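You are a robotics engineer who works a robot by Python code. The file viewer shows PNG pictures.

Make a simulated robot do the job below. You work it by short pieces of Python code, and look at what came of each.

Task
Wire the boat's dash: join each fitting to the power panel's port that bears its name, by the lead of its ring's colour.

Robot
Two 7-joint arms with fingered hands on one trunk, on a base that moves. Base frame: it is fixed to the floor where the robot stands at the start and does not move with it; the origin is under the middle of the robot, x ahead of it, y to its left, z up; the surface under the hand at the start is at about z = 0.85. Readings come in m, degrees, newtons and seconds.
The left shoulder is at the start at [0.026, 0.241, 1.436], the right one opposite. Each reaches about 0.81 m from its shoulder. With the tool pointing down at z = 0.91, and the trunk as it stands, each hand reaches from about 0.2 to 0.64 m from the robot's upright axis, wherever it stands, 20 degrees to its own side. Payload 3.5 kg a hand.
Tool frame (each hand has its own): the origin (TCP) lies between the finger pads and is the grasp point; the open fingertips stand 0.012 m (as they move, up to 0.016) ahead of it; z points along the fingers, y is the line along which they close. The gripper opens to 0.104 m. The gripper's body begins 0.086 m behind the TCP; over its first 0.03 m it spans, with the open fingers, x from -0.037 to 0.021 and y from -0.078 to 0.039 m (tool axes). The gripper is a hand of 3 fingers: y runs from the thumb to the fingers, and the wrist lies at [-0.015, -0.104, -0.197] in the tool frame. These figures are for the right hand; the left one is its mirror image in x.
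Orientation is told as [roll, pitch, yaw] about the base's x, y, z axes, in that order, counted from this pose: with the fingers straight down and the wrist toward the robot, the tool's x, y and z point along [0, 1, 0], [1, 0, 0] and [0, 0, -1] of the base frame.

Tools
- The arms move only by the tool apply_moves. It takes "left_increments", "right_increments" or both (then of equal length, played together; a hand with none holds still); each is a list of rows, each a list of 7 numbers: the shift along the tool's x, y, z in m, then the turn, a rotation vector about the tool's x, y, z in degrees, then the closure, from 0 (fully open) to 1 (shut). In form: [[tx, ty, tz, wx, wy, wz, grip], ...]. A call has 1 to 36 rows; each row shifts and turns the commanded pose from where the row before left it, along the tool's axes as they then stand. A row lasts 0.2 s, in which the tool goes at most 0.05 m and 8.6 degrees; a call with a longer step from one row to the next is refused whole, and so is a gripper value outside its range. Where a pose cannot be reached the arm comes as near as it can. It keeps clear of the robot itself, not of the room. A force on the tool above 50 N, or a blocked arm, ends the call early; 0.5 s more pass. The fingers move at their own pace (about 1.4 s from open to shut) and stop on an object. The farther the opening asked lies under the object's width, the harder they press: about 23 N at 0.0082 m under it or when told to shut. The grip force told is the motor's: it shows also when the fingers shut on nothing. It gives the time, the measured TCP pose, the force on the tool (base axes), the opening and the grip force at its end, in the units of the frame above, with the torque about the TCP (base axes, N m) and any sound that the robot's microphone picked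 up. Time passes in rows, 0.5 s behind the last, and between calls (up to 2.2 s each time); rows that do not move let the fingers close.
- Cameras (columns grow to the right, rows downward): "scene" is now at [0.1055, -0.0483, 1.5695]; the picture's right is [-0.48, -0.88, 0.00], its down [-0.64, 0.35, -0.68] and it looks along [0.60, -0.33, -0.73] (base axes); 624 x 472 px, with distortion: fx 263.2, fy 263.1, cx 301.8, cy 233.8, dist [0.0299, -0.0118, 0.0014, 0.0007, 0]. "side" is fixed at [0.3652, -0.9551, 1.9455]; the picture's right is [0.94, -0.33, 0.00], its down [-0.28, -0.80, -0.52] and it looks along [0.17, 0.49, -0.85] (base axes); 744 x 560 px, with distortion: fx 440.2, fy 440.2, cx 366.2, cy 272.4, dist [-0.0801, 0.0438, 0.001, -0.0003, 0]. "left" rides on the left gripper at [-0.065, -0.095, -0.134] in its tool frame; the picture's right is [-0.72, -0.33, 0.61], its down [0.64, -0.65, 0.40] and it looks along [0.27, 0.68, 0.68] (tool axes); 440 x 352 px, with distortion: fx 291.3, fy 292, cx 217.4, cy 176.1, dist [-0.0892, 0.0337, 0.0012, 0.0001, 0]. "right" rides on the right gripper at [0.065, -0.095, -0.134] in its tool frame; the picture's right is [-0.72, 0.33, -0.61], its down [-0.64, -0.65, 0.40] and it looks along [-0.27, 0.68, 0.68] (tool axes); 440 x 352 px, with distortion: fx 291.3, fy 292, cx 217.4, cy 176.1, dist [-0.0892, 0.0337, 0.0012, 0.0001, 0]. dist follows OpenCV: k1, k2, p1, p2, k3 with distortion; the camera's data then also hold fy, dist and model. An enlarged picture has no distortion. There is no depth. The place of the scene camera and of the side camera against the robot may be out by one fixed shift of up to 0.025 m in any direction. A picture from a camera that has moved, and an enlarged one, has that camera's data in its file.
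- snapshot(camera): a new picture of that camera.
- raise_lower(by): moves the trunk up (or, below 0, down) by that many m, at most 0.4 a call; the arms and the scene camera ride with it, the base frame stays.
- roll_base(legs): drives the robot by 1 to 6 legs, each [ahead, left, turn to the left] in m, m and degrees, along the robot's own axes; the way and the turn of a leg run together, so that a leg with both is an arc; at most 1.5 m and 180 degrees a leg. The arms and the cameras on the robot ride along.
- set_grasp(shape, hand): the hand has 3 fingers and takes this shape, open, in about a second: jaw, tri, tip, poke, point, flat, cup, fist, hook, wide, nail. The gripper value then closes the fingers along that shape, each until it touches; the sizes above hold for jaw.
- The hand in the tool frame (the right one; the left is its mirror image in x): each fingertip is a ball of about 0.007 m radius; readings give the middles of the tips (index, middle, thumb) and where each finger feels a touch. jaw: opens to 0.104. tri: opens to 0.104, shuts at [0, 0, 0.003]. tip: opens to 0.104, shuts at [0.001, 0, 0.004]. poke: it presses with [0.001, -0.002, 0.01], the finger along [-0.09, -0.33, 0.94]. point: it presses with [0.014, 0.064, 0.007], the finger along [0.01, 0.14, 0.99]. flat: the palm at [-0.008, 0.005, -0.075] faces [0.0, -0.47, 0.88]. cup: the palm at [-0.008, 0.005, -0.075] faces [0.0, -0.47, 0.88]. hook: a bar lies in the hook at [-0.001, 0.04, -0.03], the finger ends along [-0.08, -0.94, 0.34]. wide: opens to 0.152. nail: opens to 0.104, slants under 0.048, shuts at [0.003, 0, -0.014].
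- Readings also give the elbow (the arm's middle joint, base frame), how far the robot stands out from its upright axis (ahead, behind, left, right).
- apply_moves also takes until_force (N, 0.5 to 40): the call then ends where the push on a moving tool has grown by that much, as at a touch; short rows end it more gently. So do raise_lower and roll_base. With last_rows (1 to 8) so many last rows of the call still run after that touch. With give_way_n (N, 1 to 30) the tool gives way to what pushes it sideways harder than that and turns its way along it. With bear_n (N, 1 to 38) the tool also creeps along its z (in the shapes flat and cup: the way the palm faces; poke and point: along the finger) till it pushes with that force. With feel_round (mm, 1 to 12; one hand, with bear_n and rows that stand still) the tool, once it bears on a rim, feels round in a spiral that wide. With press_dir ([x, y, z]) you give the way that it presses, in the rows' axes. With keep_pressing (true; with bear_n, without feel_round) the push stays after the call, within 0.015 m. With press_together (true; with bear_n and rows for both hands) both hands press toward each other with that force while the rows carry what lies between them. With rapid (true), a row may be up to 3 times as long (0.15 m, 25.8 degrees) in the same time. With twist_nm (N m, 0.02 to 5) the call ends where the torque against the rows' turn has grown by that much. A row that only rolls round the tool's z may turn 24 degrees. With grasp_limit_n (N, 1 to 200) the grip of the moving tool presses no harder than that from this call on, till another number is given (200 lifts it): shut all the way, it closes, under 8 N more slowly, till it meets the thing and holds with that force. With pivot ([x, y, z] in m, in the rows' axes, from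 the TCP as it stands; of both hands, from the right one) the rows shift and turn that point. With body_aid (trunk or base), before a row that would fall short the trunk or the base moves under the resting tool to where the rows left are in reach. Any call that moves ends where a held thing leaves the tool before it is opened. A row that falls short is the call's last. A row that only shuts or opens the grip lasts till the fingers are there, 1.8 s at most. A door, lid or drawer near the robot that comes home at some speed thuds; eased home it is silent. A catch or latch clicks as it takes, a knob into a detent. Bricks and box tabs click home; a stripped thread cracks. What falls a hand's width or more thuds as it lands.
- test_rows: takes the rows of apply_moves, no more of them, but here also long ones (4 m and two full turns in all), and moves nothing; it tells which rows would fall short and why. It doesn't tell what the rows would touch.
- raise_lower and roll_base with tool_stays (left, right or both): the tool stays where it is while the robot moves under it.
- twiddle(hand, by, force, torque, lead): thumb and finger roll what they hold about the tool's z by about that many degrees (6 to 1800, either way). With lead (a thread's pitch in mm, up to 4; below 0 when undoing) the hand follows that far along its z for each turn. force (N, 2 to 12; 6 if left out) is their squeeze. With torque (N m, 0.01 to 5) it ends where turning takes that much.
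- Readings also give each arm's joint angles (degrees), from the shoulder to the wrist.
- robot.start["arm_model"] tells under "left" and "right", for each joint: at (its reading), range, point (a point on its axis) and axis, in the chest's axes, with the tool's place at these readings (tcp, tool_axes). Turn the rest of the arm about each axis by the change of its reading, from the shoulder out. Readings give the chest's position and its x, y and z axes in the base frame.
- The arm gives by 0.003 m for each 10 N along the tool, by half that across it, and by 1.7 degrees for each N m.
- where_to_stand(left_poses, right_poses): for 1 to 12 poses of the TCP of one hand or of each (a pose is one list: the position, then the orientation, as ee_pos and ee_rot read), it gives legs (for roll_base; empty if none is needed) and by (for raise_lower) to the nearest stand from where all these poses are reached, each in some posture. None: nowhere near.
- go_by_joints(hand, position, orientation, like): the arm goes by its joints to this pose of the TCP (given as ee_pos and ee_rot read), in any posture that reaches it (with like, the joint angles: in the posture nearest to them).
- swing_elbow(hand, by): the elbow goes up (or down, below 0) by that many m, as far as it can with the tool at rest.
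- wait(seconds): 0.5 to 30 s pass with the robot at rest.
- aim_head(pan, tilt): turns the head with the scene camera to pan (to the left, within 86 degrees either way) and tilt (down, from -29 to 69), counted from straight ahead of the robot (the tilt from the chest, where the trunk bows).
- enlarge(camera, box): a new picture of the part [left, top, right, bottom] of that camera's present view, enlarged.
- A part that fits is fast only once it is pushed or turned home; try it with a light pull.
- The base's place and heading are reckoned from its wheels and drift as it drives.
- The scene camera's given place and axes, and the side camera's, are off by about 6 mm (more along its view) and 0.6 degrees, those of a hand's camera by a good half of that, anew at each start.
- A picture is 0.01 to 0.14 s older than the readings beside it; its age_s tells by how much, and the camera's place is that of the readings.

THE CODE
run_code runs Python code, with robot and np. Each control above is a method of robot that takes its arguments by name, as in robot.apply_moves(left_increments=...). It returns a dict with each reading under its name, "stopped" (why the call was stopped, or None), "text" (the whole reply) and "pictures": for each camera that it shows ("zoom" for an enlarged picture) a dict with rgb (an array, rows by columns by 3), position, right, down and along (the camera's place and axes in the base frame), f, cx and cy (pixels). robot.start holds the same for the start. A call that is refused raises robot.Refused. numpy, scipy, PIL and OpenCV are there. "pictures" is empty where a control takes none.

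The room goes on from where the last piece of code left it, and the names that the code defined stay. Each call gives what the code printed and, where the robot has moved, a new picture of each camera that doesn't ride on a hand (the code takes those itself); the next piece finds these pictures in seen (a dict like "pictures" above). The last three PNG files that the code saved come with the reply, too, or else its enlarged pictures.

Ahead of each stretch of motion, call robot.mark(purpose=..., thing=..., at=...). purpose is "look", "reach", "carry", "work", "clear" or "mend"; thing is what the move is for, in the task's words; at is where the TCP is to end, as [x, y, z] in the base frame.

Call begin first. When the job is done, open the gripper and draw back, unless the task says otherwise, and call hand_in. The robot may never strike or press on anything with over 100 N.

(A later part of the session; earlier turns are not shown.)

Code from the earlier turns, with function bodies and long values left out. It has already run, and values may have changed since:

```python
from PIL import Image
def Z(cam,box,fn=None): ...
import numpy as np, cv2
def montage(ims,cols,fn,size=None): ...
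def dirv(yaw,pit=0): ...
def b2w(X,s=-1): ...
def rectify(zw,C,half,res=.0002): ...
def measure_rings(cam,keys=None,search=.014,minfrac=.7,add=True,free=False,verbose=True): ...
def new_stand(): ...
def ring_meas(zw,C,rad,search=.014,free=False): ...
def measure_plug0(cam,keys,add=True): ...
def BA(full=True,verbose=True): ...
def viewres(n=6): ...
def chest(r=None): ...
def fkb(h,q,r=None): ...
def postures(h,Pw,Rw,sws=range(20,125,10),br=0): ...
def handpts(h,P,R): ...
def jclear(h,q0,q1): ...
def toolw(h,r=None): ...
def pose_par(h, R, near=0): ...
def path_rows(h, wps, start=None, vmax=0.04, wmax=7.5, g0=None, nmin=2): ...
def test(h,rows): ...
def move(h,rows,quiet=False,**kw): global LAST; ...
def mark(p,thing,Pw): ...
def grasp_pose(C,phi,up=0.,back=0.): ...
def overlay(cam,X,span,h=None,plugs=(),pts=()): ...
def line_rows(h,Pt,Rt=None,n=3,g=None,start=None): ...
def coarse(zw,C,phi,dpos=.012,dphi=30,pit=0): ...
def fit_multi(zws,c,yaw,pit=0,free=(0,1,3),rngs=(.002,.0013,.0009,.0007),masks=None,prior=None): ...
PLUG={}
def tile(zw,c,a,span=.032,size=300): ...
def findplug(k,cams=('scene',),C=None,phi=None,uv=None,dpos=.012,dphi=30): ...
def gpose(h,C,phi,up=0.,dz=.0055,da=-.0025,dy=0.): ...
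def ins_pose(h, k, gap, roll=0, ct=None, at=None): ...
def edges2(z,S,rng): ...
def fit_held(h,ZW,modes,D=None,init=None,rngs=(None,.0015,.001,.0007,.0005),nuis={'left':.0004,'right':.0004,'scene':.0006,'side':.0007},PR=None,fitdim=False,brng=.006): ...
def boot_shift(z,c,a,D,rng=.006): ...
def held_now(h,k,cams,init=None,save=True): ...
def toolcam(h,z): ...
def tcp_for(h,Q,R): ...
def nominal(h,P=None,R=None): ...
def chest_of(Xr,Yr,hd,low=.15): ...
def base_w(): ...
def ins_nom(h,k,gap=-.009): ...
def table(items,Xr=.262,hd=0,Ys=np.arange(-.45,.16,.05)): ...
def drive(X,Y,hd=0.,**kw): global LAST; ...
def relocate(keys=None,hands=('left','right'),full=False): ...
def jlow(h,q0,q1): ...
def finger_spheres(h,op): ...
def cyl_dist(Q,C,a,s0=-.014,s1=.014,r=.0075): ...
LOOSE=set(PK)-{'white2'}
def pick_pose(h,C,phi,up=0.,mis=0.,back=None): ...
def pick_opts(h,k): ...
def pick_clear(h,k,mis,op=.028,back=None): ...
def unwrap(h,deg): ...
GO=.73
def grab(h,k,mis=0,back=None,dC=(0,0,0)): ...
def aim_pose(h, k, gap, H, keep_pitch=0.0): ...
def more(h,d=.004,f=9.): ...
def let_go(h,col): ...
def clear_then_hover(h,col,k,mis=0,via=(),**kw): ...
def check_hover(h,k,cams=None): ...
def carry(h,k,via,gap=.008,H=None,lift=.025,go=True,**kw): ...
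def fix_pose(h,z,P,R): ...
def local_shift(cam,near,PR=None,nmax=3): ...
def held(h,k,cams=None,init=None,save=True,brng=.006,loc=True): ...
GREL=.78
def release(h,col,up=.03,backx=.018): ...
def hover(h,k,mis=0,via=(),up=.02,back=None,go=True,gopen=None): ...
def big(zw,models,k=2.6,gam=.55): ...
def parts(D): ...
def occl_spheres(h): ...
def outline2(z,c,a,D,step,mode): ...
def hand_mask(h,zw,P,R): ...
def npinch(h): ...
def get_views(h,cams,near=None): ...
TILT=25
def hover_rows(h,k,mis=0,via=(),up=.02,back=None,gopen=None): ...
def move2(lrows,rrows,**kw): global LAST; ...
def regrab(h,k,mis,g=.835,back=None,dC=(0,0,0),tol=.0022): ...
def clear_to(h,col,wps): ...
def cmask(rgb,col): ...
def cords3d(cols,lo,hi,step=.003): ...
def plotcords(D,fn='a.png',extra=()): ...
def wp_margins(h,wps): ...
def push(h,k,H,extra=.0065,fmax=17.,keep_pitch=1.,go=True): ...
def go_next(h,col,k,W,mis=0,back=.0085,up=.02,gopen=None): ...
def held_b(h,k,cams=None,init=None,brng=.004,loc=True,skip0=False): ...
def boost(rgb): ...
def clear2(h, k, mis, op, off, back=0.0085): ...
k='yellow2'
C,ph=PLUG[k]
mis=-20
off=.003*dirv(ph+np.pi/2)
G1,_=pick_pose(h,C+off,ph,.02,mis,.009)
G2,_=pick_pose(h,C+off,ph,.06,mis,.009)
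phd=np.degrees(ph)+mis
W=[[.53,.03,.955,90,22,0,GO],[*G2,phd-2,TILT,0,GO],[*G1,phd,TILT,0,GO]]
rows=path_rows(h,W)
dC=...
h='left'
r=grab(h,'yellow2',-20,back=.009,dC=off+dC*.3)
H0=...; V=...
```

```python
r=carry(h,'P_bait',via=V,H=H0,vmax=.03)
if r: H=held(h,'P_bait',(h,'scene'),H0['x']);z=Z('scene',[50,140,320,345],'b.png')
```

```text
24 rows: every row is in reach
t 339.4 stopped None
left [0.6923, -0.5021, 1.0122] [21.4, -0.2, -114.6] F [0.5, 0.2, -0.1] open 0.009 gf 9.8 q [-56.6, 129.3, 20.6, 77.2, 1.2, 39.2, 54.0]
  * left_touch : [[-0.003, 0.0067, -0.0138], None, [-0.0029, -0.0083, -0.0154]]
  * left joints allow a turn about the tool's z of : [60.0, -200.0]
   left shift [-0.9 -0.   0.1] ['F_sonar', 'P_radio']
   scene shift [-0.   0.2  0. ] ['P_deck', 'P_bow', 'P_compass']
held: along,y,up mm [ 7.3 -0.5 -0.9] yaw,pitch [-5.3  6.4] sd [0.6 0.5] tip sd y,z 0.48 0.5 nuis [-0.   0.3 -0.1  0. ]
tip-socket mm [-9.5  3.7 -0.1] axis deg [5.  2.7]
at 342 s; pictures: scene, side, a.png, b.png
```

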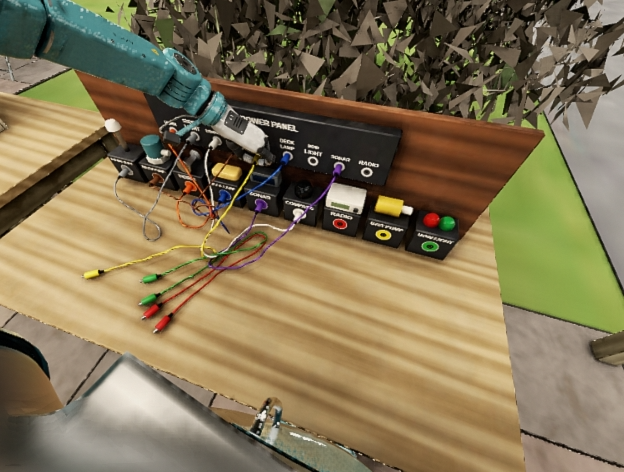

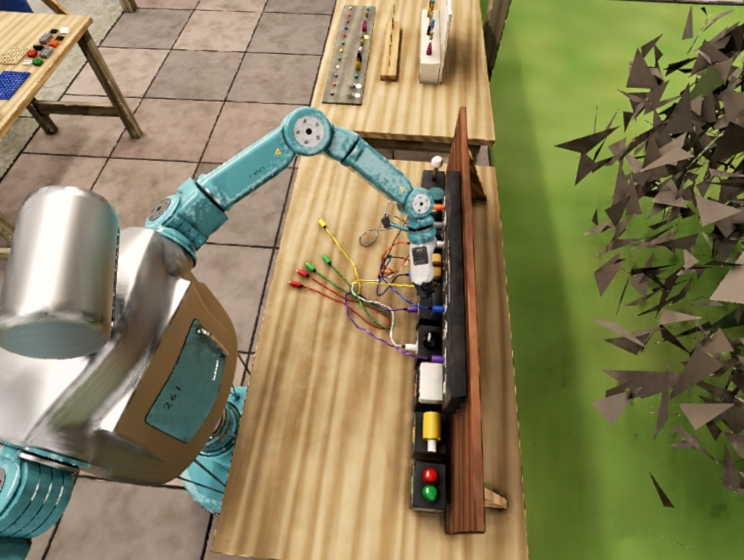

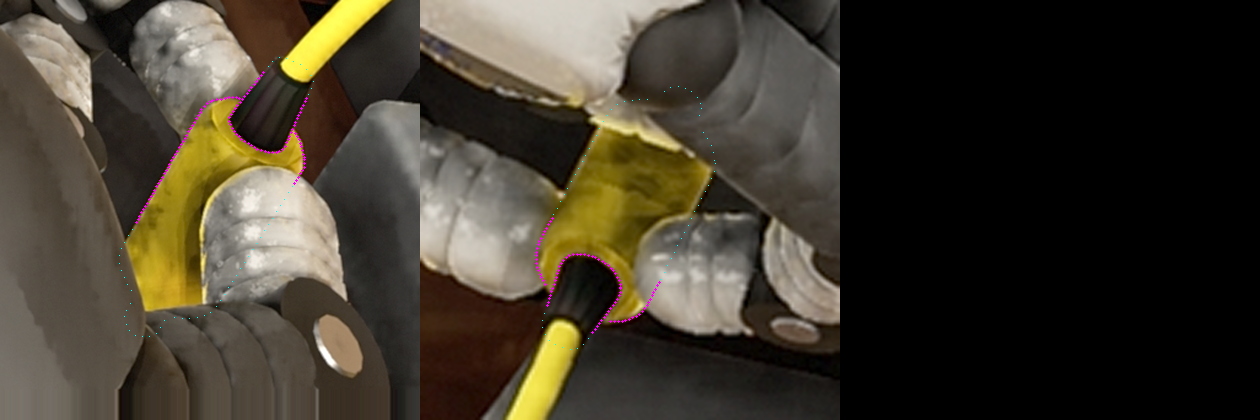

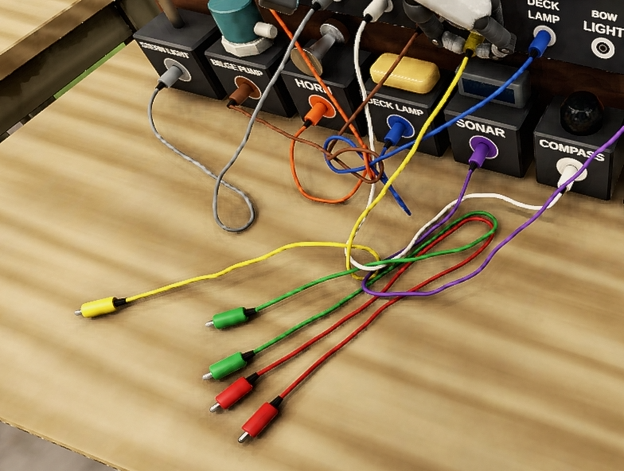

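```python
r=push('left','P_bait',H,extra=.007)
if r: H2=held('left','P_bait',('left','scene'),H['x'])
```

```text
11 rows: every row is in reach
t 346.6 stopped None
left [0.7084, -0.5101, 1.013] [19.1, 0.1, -119.6] F [-10.8, 4.7, -1.2] open 0.0092 gf 23.0 q [-64.2, 134.6, 24.4, 63.0, 2.9, 51.3, 52.3]
  * left_touch : [[-0.0044, 0.006, -0.0142], None, [-0.0035, -0.0081, -0.0145]]
  * left joints allow a turn about the tool's z of : [10.0, -190.0]
  * heard : snap
F [-11.8  -0.2  -1.2] heard snap
tip [10.9  1.4  0.3]
   left shift [ 0.3 -0.   0.4] ['P_sonar', 'P_radio']
   scene shift [-0.1  0.2  0. ] ['P_deck', 'P_bow', 'P_compass']
held: along,y,up mm [ 5.   0.1 -0.8] yaw,pitch [-2.9  5. ] sd [0.5 0.5] tip sd y,z 0.47 0.47 nuis [-0.1  0.2  0.3  0.2]
tip-socket mm [ 8.8 -0.3  0.1] axis deg [-2.2 -0.9]
at 348 s; pictures: scene, side, a.png
```

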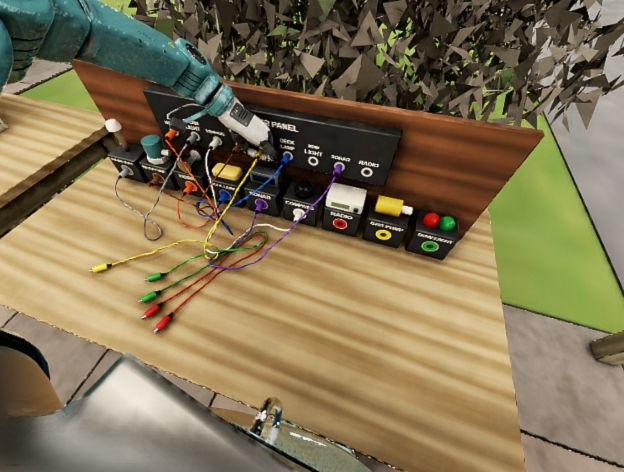

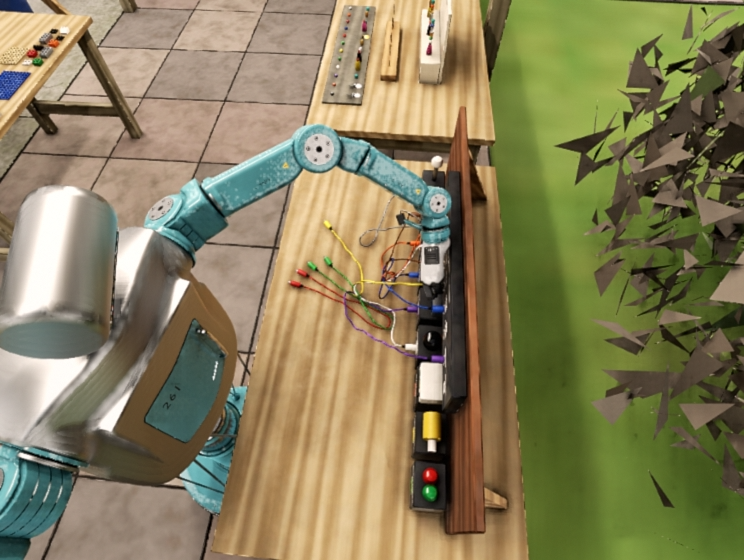

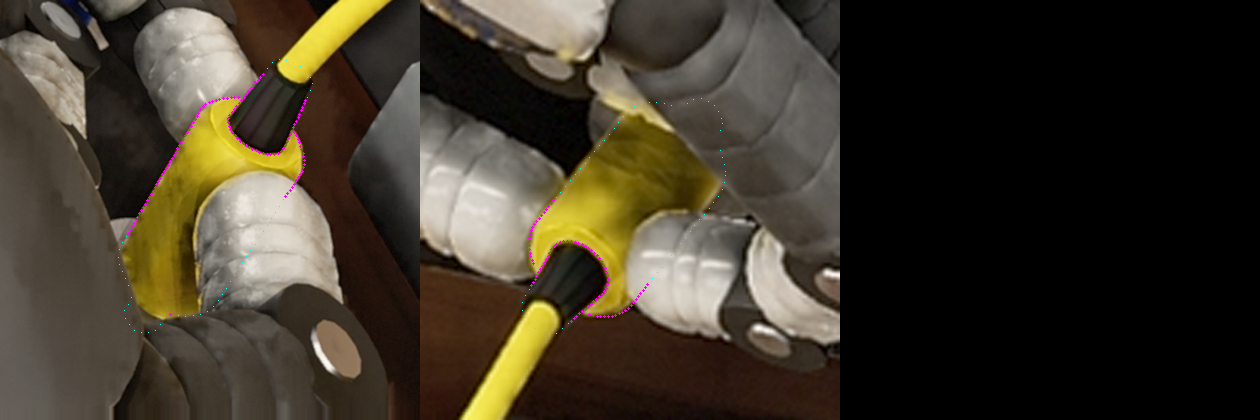

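```python
ims=[]
for k,uv,ph in (('green1',(156,276),135),('green2',(149,298),140),('red1',None,None),('red2',None,None),('yellow1',(101,268),125)):
    o,i=findplug(k,('scene','side'),uv=uv,phi=ph,dpos=.01,dphi=20);ims+=i
montage(ims,4,'a.png')
for k in ('green1','green2','red1','red2'):
    for op,off in ((.027,0),(.027,.003),(.027,-.003)):
        print(k,op,off,[(m,clear2('left',k,m,op,off)[0]) for m in (-30,-25,-20,-10,0,10,20,25,30)])
Z('scene',[135,215,285,335],'b.png');Z('side',[285,250,405,340],'c.png');
print([(j['range']) for j in robot.start['arm_model']['left']['joints']] if 'joints' in robot.start['arm_model']['left'] else robot.start['arm_model']['left'])
```

```text
green1 scene [ 0.565  -0.0125  0.8574] 129.2 score 0.8 err 0.15
green1 side [ 0.5653 -0.0127  0.8574] 129.2 score 0.82 err 0.16
green2 scene [ 0.5209 -0.033   0.8574] 142.5 score 0.87 err 0.14
green2 side [ 0.5211 -0.0329  0.8574] 142.3 score 0.87 err 0.21
red1 scene [ 0.4959 -0.0595  0.8574] 157.0 score 0.9 err 0.13
red1 side [ 0.496  -0.0592  0.8574] 157.1 score 0.89 err 0.17
red2 scene [ 0.4826 -0.0975  0.8574] 167.5 score 0.95 err 0.12
red2 side [ 0.4826 -0.0972  0.8574] 167.3 score 0.93 err 0.15
yellow1 scene [0.5502 0.1241 0.8574] 129.9 score 0.95 err 0.15
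yellow1 side [0.5504 0.1239 0.8574] 129.9 score 0.92 err 0.15
green1 0.027 0 [(-30, -5.7), (-25, -7.1), (-20, -7.9), (-10, -6.4), (0, -4.5), (10, -0.4), (20, 5.8), (25, 8.8), (30, 11.5)]
green1 0.027 0.003 [(-30, -7.4), (-25, -8.2), (-20, -8.5), (-10, -6.8), (0, -5.7), (10, -1.4), (20, 4.4), (25, 7.1), (30, 9.8)]
green1 0.027 -0.003 [(-30, -3.7), (-25, -5.3), (-20, -6.5), (-10, -5.5), (0, -4.3), (10, 0.6), (20, 7.1), (25, 10.2), (30, 13.4)]
green2 0.027 0 [(-30, -8.9), (-25, -9.6), (-20, -9.8), (-10, -10.4), (0, -8.3), (10, -7.2), (20, -6.1), (25, -3.6), (30, -1.2)]
green2 0.027 0.003 [(-30, -9.7), (-25, -9.8), (-20, -10.6), (-10, -11.1), (0, -8.5), (10, -6.8), (20, -6.6), (25, -5.4), (30, -3.3)]
green2 0.027 -0.003 [(-30, -8.3), (-25, -8.5), (-20, -9.2), (-10, -9.8), (0, -8.2), (10, -6.0), (20, -4.7), (25, -2.3), (30, 0.3)]
red1 0.027 0 [(-30, -8.3), (-25, -10.6), (-20, -11.2), (-10, -11.3), (0, -11.0), (10, -10.7), (20, -9.1), (25, -6.6), (30, -4.1)]
red1 0.027 0.003 [(-30, -8.5), (-25, -9.0), (-20, -10.5), (-10, -10.6), (0, -10.4), (10, -9.7), (20, -8.0), (25, -6.1), (30, -4.0)]
red1 0.027 -0.003 [(-30, -9.8), (-25, -11.3), (-20, -11.6), (-10, -11.7), (0, -11.7), (10, -11.5), (20, -9.5), (25, -7.2), (30, -4.9)]
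red2 0.027 0 [(-30, -4.4), (-25, -5.3), (-20, -5.8), (-10, -10.1), (0, -10.0), (10, -9.4), (20, -7.8), (25, -6.6), (30, -5.6)]
red2 0.027 0.003 [(-30, -2.1), (-25, -3.2), (-20, -3.9), (-10, -8.4), (0, -8.3), (10, -7.3), (20, -5.9), (25, -5.1), (30, -3.9)]
red2 0.027 -0.003 [(-30, -6.1), (-25, -6.6), (-20, -6.8), (-10, -10.7), (0, -10.7), (10, -10.6), (20, -9.7), (25, -8.8), (30, -7.5)]
{'at': [114.68, 3.54, -95.44, 88.09, -103.06, 83.45, -94.08], 'range': [[-66.0, 170.0], [-23.0, 147.0], [-147.0, 147.0], [2.0, 144.0], [-164.0, 164.0], [-115.0, 115.0], [-172.0, 172.0]], 'point': [[0.02, 0.1735, 0.0], [0.02, 0.2405, 0.0], [0.1021, 0.2461, 0.0377], [0.2963, 0.2306, 0.124], [0.3334, 0.145, 0.1318], [0.3572, -0.0426, 0.1231], [0.391, -0.0426, 0.0797]], 'axis': [[0.0, -1.0, 0.0], [-0.4176, 0.0, 0.9087], [-0.9069, -0.0618, -0.4168], [0.4104, 0.0945, -0.907], [-0.1257, 0.991, 0.0465], [0.7871, 0.0711, 0.6127], [-0.6143, 0.0002, 0.7891]], 'slides': [False, False, False, False, False, False, False], 'tcp': [0.4647, -0.0577, -0.0725], 'tool_axes': [[0.0001, 1.0, -0.0002], [0.9999, -0.0001, 0.0157], [0.0157, -0.0002, -0.9999]]}
at 353 s; pictures: a.png, b.png, c.png
```

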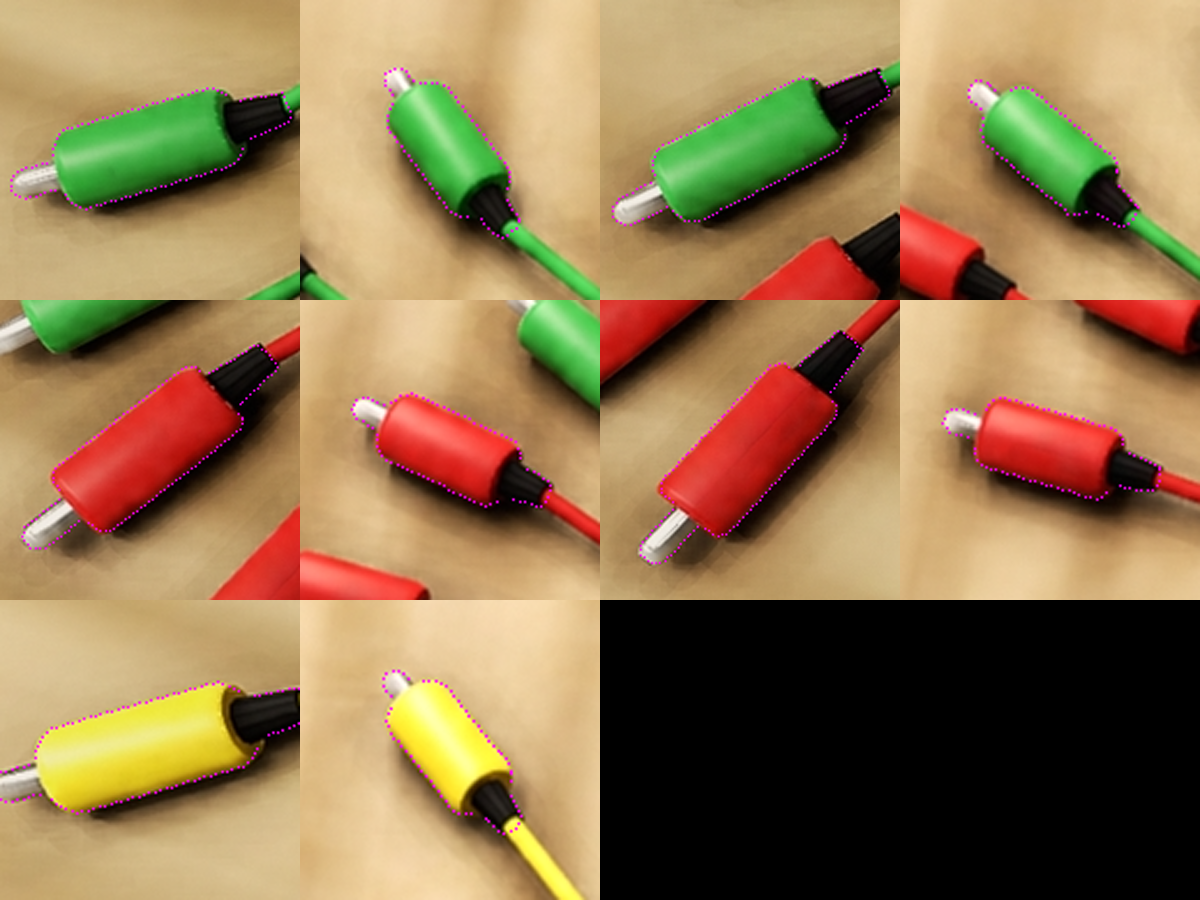

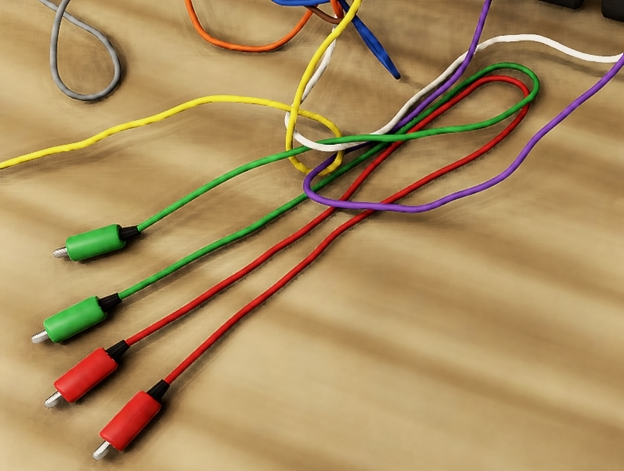

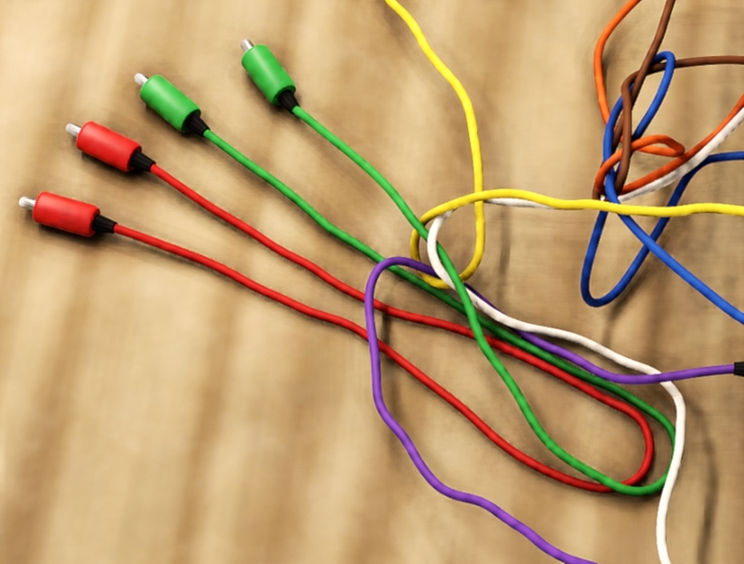

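```python
h='left';k='green1';C,ph=PLUG[k];mis=17;off=-.002*dirv(ph+np.pi/2);print(clear2(h,k,mis,.027,-.002,.008))
G1,_=pick_pose(h,C+off,ph,.02,mis,.008);G2,_=pick_pose(h,C+off,ph,.055,mis,.008);phd=np.degrees(ph)+mis
pre,v0=release(h,'yellow')
W=[[.76,-.135,1.06,12,16,0,GREL],[.645,.0,.99,70,12,0,.75],[*(G2+[0,.012,0]),phd-14,20,0,GO],[*G1,phd,TILT,0,GO]]
print(wp_margins(h,W));rows=path_rows(h,[v0]+W);print(robot.test_rows(left_increments=rows)['text'])
print(chest())
```

```text
(4.3, 1.8)
[42, 21, 15, 20]
every row is in reach
left fingertips at the last pose, as now bent (base frame): [[0.523, -0.261, 0.876], [0.516, -0.273, 0.923], [0.504, -0.274, 0.878]]
(array([ 0.0498, -0.5355,  1.2828]), array([[ 0.8294,  0.5554,  0.0605],
       [-0.5539,  0.8316, -0.0407],
       [-0.0729,  0.0003,  0.9973]]))
at 353 s; pictures: scene, side
```

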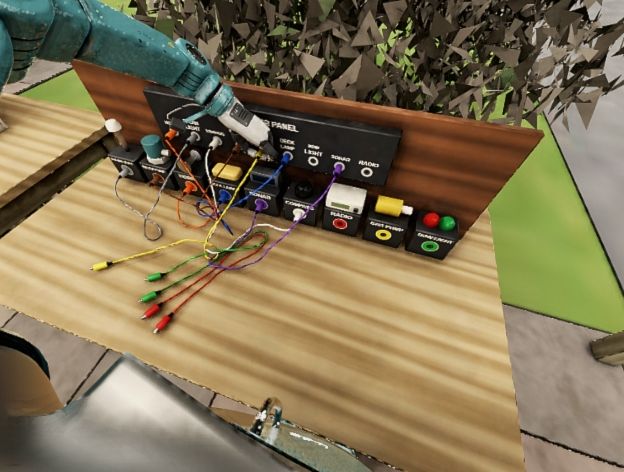

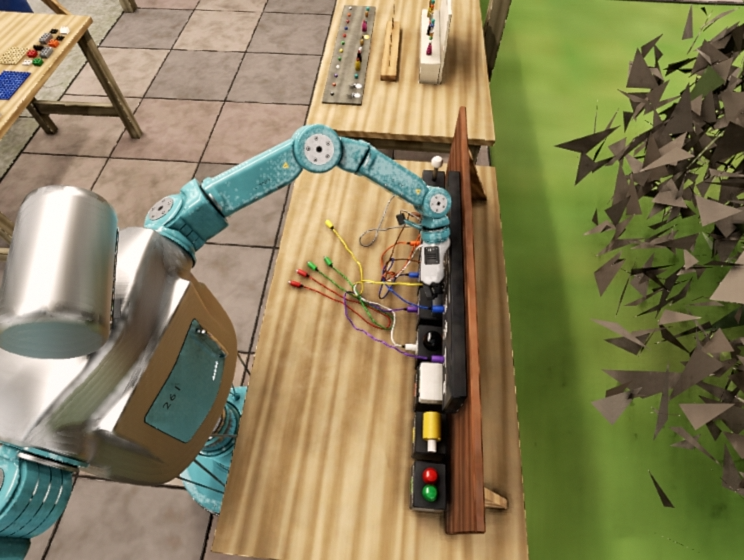

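```python
def go_wps(h,col,thing,W,at):
    pre,v0=release(h,col);WW=[v0]+[list(w) for w in W]
    if not test(h,path_rows(h,WW)): return None
    mark('clear',col+' lead',v0[:3]);move(h,pre,quiet=True)
    mark('reach',thing,at);r=move(h,path_rows(h,WW));print('err',np.round((toolw(h)[0]-W[-1][:3])*1000,1),'elbow',np.round(b2w(np.array(r[h+'_elbow'])),3));return r
r=go_wps(h,'yellow','green lead',W,pick_pose(h,C+off,ph,0,mis,.008)[0])
if r:
    dC=check_hover(h,k,(h,'side','scene'))
    Image.fromarray(overlay(h,C,.14,h,[(PLUG[j][0],dirv(PLUG[j][1])) for j in ('green1','green2')])).save('b.png')
```

```text
24 rows: every row is in reach
t 359.4 stopped None
left [0.5028, -0.2524, 0.8664] [25.1, 0.1, 31.9] F [0.1, -0.4, -0.7] open 0.0272 gf 0.0 q [24.2, 76.6, -63.5, 120.2, 29.5, -99.0, 110.4]
  * left joints allow a turn about the tool's z of : [80.0, -70.0]
err [-1.6  0.4  0.9] elbow [0.428 0.051 1.196]
green1 left [ 0.5645 -0.012   0.8574] 130.0 score 0.61 err 0.11
green1 side [ 0.5679 -0.0094  0.8574] 122.0 score 0.26 err 0.32
green1 scene [ 0.5649 -0.0126  0.8574] 127.9 score 0.56 err 0.13
hand cam - planned [-0.5  0.5  0. ] 0.8
at 359 s; pictures: scene, side, a.png, b.png
```

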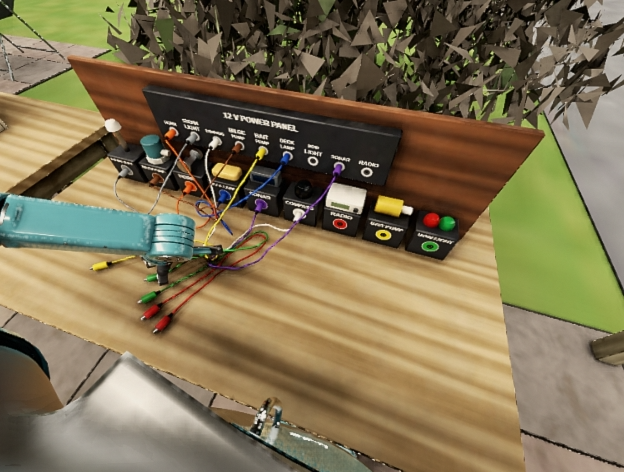

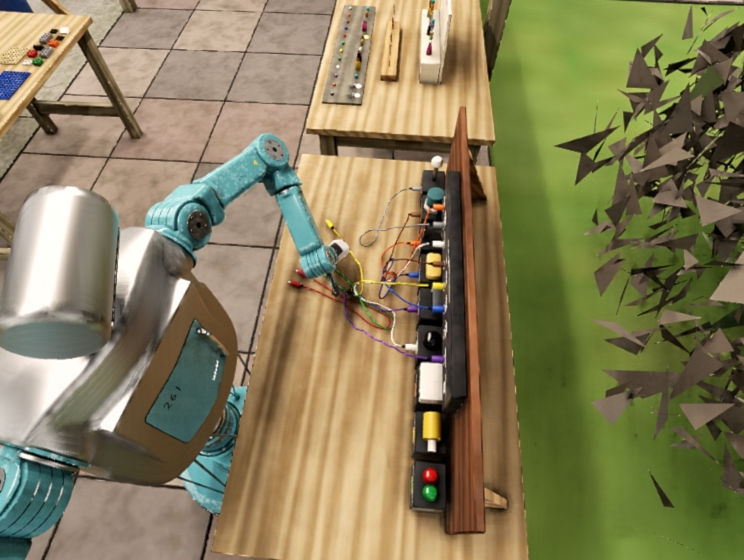

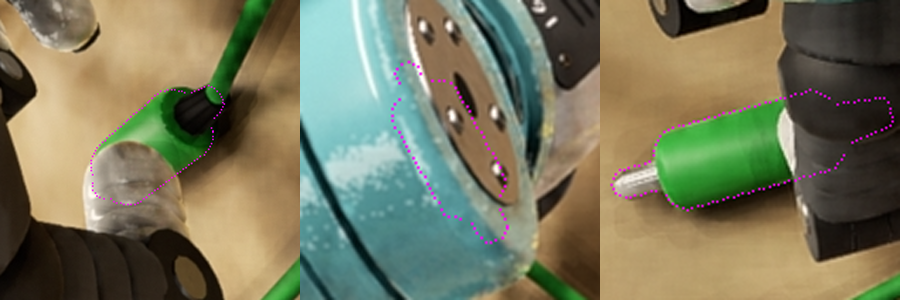

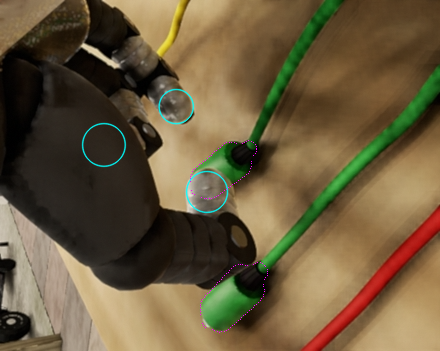

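```python
r=grab(h,k,mis,back=.0085,dC=off+dC*.3)
if r and r[h+'_opening']>.005:
    H0=held(h,None);print(np.round(H0['x'],4))
    V=[[.585,-.04,.925,100,14,0,1],[.655,-.155,.985,40,12,0,1],[.755,-.265,1.04,8,18,0,1]];print(wp_margins(h,V))
    carry(h,'P_bow',via=V,H=H0,vmax=.03,go=False)
```

```text
touch [[-0.0056, 0.0168, -0.0056], None, None] dz 0.5 err [ 1.4 -0.4] True
t 363.1 stopped None
left [0.5, -0.2473, 0.8479] [24.9, -0.1, 31.7] F [-1.4, 0.6, 2.9] open 0.0085 gf 22.5 q [22.4, 75.2, -64.6, 117.5, 27.2, -96.6, 111.4]
  * left_touch : [[-0.0019, 0.0065, -0.0109], None, [-0.0019, -0.0074, -0.013]]
  * left joints allow a turn about the tool's z of : [80.0, -70.0]
held: along,y,up mm [ 5.9 -0.9 -0. ] yaw,pitch [3.4 4. ] sd [1.  0.9] tip sd y,z 0.73 0.71 nuis [-0.   0.4]
[ 0.0059 -0.0009 -0.      0.0586  0.07   -0.      0.0004]
[6, 11, 30]
26 rows: every row is in reach
at 364 s; pictures: scene, side, a.png
```

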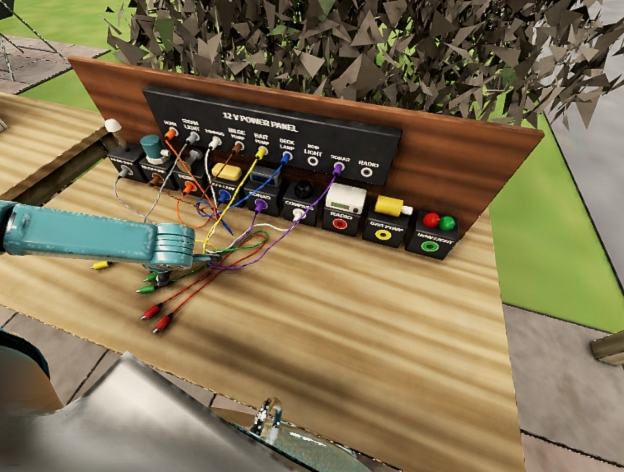

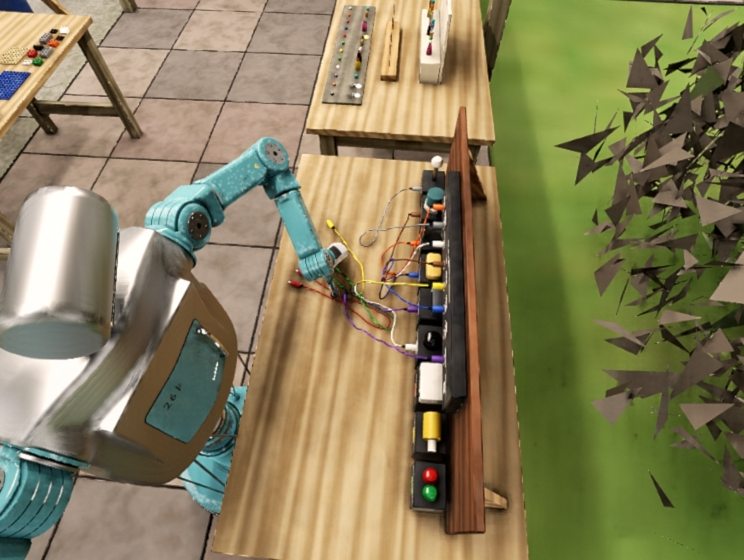

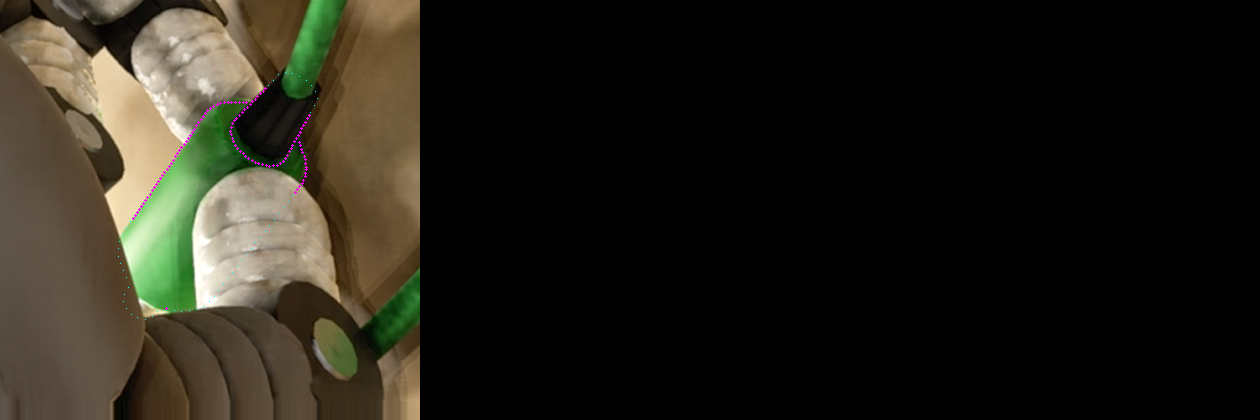

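```python
r=carry(h,'P_bow',via=V,H=H0,vmax=.03)
if r: H=held(h,'P_bow',(h,'scene'),H0['x']);z=Z('scene',[80,140,360,350],'b.png')
```

```text
26 rows: every row is in reach
t 372.1 stopped None
left [0.6406, -0.6155, 1.0099] [21.2, 0.0, -114.3] F [-0.2, -0.3, -0.2] open 0.0061 gf 10.5 q [-56.4, 144.9, 20.3, 86.6, 15.6, 24.3, 54.2]
  * left_touch : [[-0.0041, 0.0054, -0.0122], None, [-0.0025, -0.0076, -0.0129]]
  * left joints allow a turn about the tool's z of : [30.0, -40.0]
   left shift [-0.4 -0.3  0. ] ['F_compass', 'F_radio']
   scene shift [0.  0.2 0.1] ['P_sonar', 'P_bait', 'P_radio']
held: along,y,up mm [ 7.3 -0.4 -1.6] yaw,pitch [ 2.1 12.1] sd [0.6 0.6] tip sd y,z 0.5 0.61 nuis [0.1 0.4 0.4 0. ]
tip-socket mm [-9.1 -1.3 -0.6] axis deg [-1.9  8.1]
at 374 s; pictures: scene, side, a.png, b.png
```

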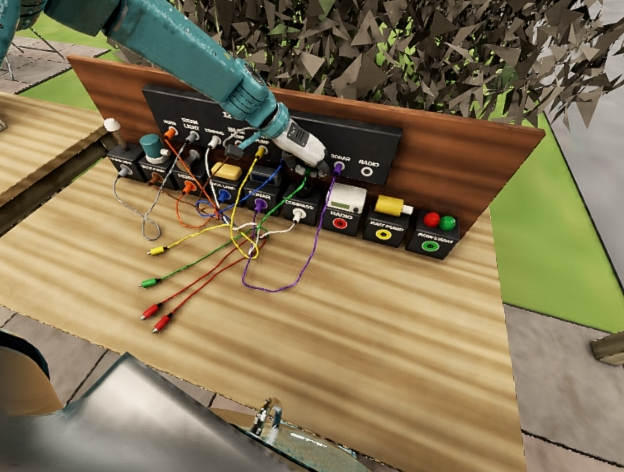

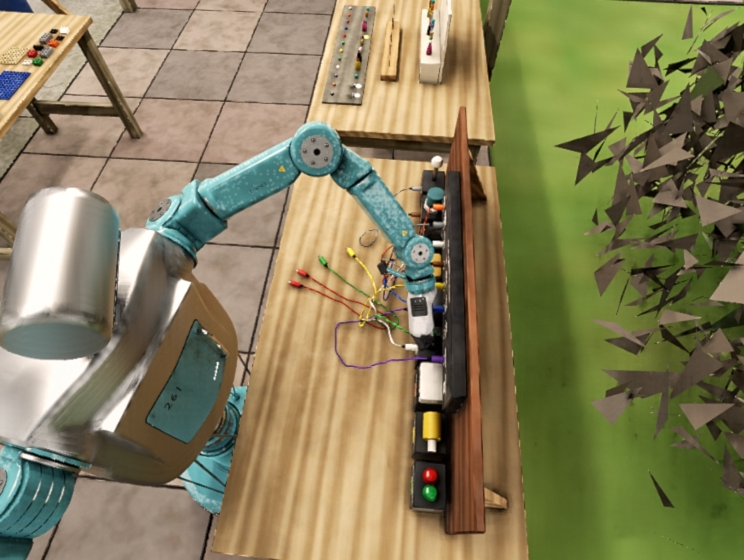

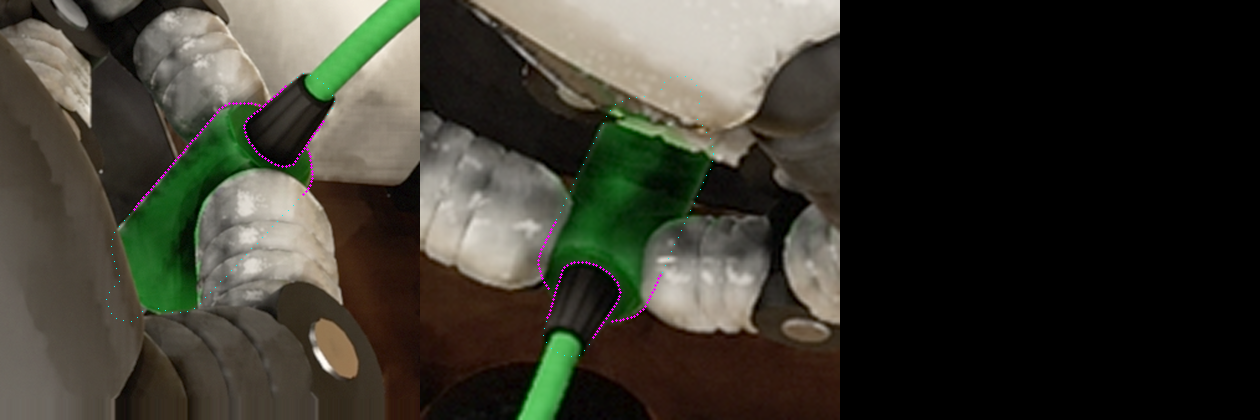

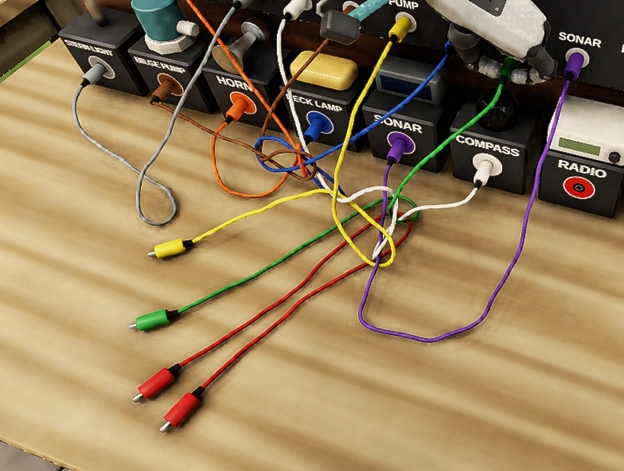

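```python
r=push('left','P_bow',H,extra=.007,keep_pitch=2.)
if r: H2=held('left','P_bow',('left','scene'),H['x'])
```

```text
11 rows: every row is in reach
t 379.3 stopped None
left [0.6564, -0.6221, 1.0104] [14.5, -0.1, -112.9] F [-12.4, 3.8, -1.1] open 0.0063 gf 23.2 q [-61.8, 146.8, 25.3, 73.9, 4.9, 35.3, 70.0]
  * left_touch : [[-0.002, 0.0057, -0.0109], None, [-0.0013, -0.0084, -0.0116]]
  * left joints allow a turn about the tool's z of : [10.0, -110.0]
  * heard : snap
F [-12.9  -1.7  -1.1] heard snap
tip [ 9.8  1.3 -1.4]
   left shift [-0.1 -0.6  1.2] ['P_radio']
   scene shift [ 0.1  0.2 -0. ] ['P_sonar', 'P_bait', 'P_radio']
held: along,y,up mm [ 6.2 -0.2 -1.4] yaw,pitch [ 1.7 14.2] sd [0.6 0.6] tip sd y,z 0.49 0.6 nuis [0.1 0.4 0.5 0.1]
tip-socket mm [8.6 0.7 1. ] axis deg [-0.1  3.4]
at 381 s; pictures: scene, side, a.png
```

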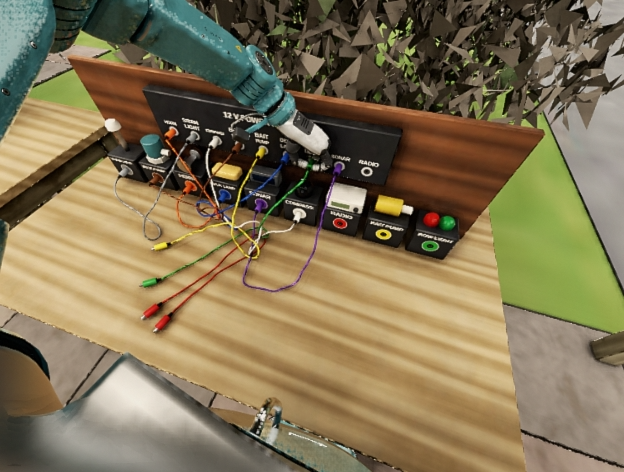

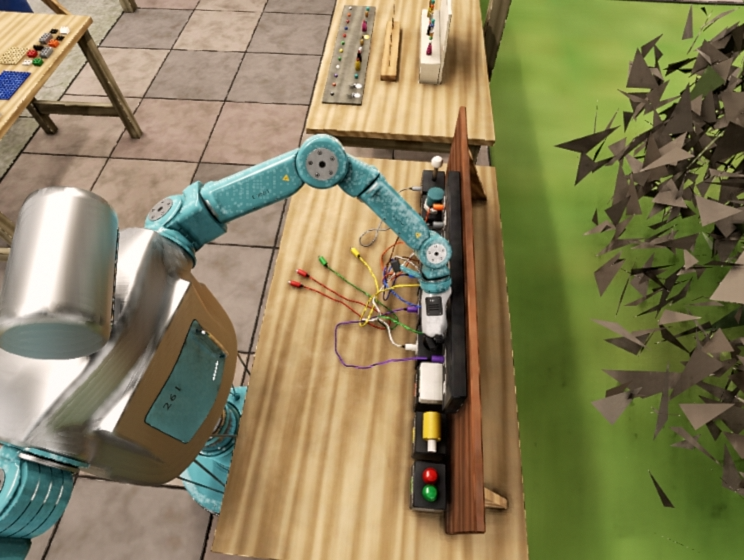

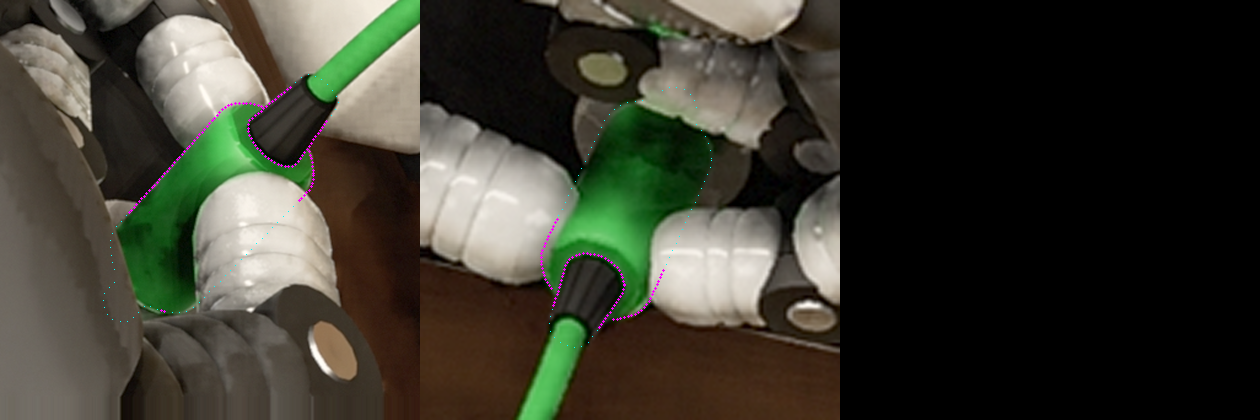

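```python
ims=[]
for k,uv,ph in (('green2',(149,283),135),('red1',None,None),('red2',None,None),('yellow1',(163,246),120)):
    o,i=findplug(k,('scene','side'),uv=uv,phi=ph,dpos=.01,dphi=20);ims+=i
montage(ims,4,'a.png')
for k in ('green2','red1','red2','yellow1'):
    for op,off in ((.027,0),(.027,.003),(.027,-.003)):
        print(k,op,off,[(m,clear2('left',k,m,op,off)[0]) for m in (-30,-25,-20,-10,0,10,20,25,30)])
Z('scene',[205,195,315,300],'b.png');Z('side',[328,278,422,372],'c.png');
```

```text
green2 scene [ 0.5499 -0.0134  0.8574] 129.7 score 0.88 err 0.16
green2 side [ 0.5503 -0.0138  0.8574] 130.0 score 0.85 err 0.22
red1 scene [ 0.4961 -0.0594  0.8574] 157.1 score 0.93 err 0.15
red1 side [ 0.496  -0.0592  0.8574] 157.1 score 0.92 err 0.18
red2 scene [ 0.4827 -0.0974  0.8574] 167.5 score 0.97 err 0.09
red2 side [ 0.4826 -0.0972  0.8574] 167.3 score 0.95 err 0.16
yellow1 scene [0.6436 0.0278 0.8574] 131.9 score 0.86 err 0.11
yellow1 side [0.6435 0.0278 0.8574] 132.2 score 0.8 err 0.2
green2 0.027 0 [(-30, 17.3), (-25, 14.5), (-20, 11.9), (-10, 7.7), (0, 6.7), (10, 7.2), (20, 10.5), (25, 13.2), (30, 16.3)]
green2 0.027 0.003 [(-30, 14.7), (-25, 12.0), (-20, 9.4), (-10, 5.1), (0, 4.0), (10, 4.6), (20, 7.8), (25, 10.6), (30, 13.8)]
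green2 0.027 -0.003 [(-30, 19.9), (-25, 17.1), (-20, 14.5), (-10, 10.4), (0, 9.6), (10, 10.0), (20, 13.2), (25, 15.8), (30, 18.8)]
red1 0.027 0 [(-30, -7.8), (-25, -8.4), (-20, -8.5), (-10, -9.3), (0, -9.6), (10, -7.4), (20, -5.5), (25, -4.9), (30, -2.8)]
red1 0.027 0.003 [(-30, -8.5), (-25, -8.9), (-20, -9.5), (-10, -9.8), (0, -9.6), (10, -8.3), (20, -5.9), (25, -5.8), (30, -3.9)]
red1 0.027 -0.003 [(-30, -6.4), (-25, -7.5), (-20, -8.1), (-10, -8.5), (0, -8.5), (10, -6.9), (20, -4.5), (25, -3.2), (30, -1.0)]
red2 0.027 0 [(-30, -4.3), (-25, -5.2), (-20, -5.7), (-10, -10.1), (0, -10.0), (10, -9.3), (20, -7.7), (25, -6.5), (30, -5.6)]
red2 0.027 0.003 [(-30, -2.0), (-25, -3.1), (-20, -3.8), (-10, -8.3), (0, -8.2), (10, -7.2), (20, -5.8), (25, -5.0), (30, -3.8)]
red2 0.027 -0.003 [(-30, -6.1), (-25, -6.6), (-20, -6.8), (-10, -10.7), (0, -10.7), (10, -10.5), (20, -9.6), (25, -8.7), (30, -7.4)]
yellow1 0.027 0 [(-30, 42.9), (-25, 42.1), (-20, 41.9), (-10, 43.3), (0, 46.4), (10, 50.6), (20, 56.3), (25, 59.5), (30, 62.9)]
yellow1 0.027 0.003 [(-30, 40.0), (-25, 39.2), (-20, 39.1), (-10, 40.6), (0, 43.6), (10, 48.0), (20, 53.8), (25, 57.0), (30, 60.5)]
yellow1 0.027 -0.003 [(-30, 45.8), (-25, 45.0), (-20, 44.7), (-10, 46.0), (0, 49.2), (10, 53.2), (20, 58.8), (25, 62.0), (30, 65.4)]
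at 384 s; pictures: a.png, b.png, c.png
```

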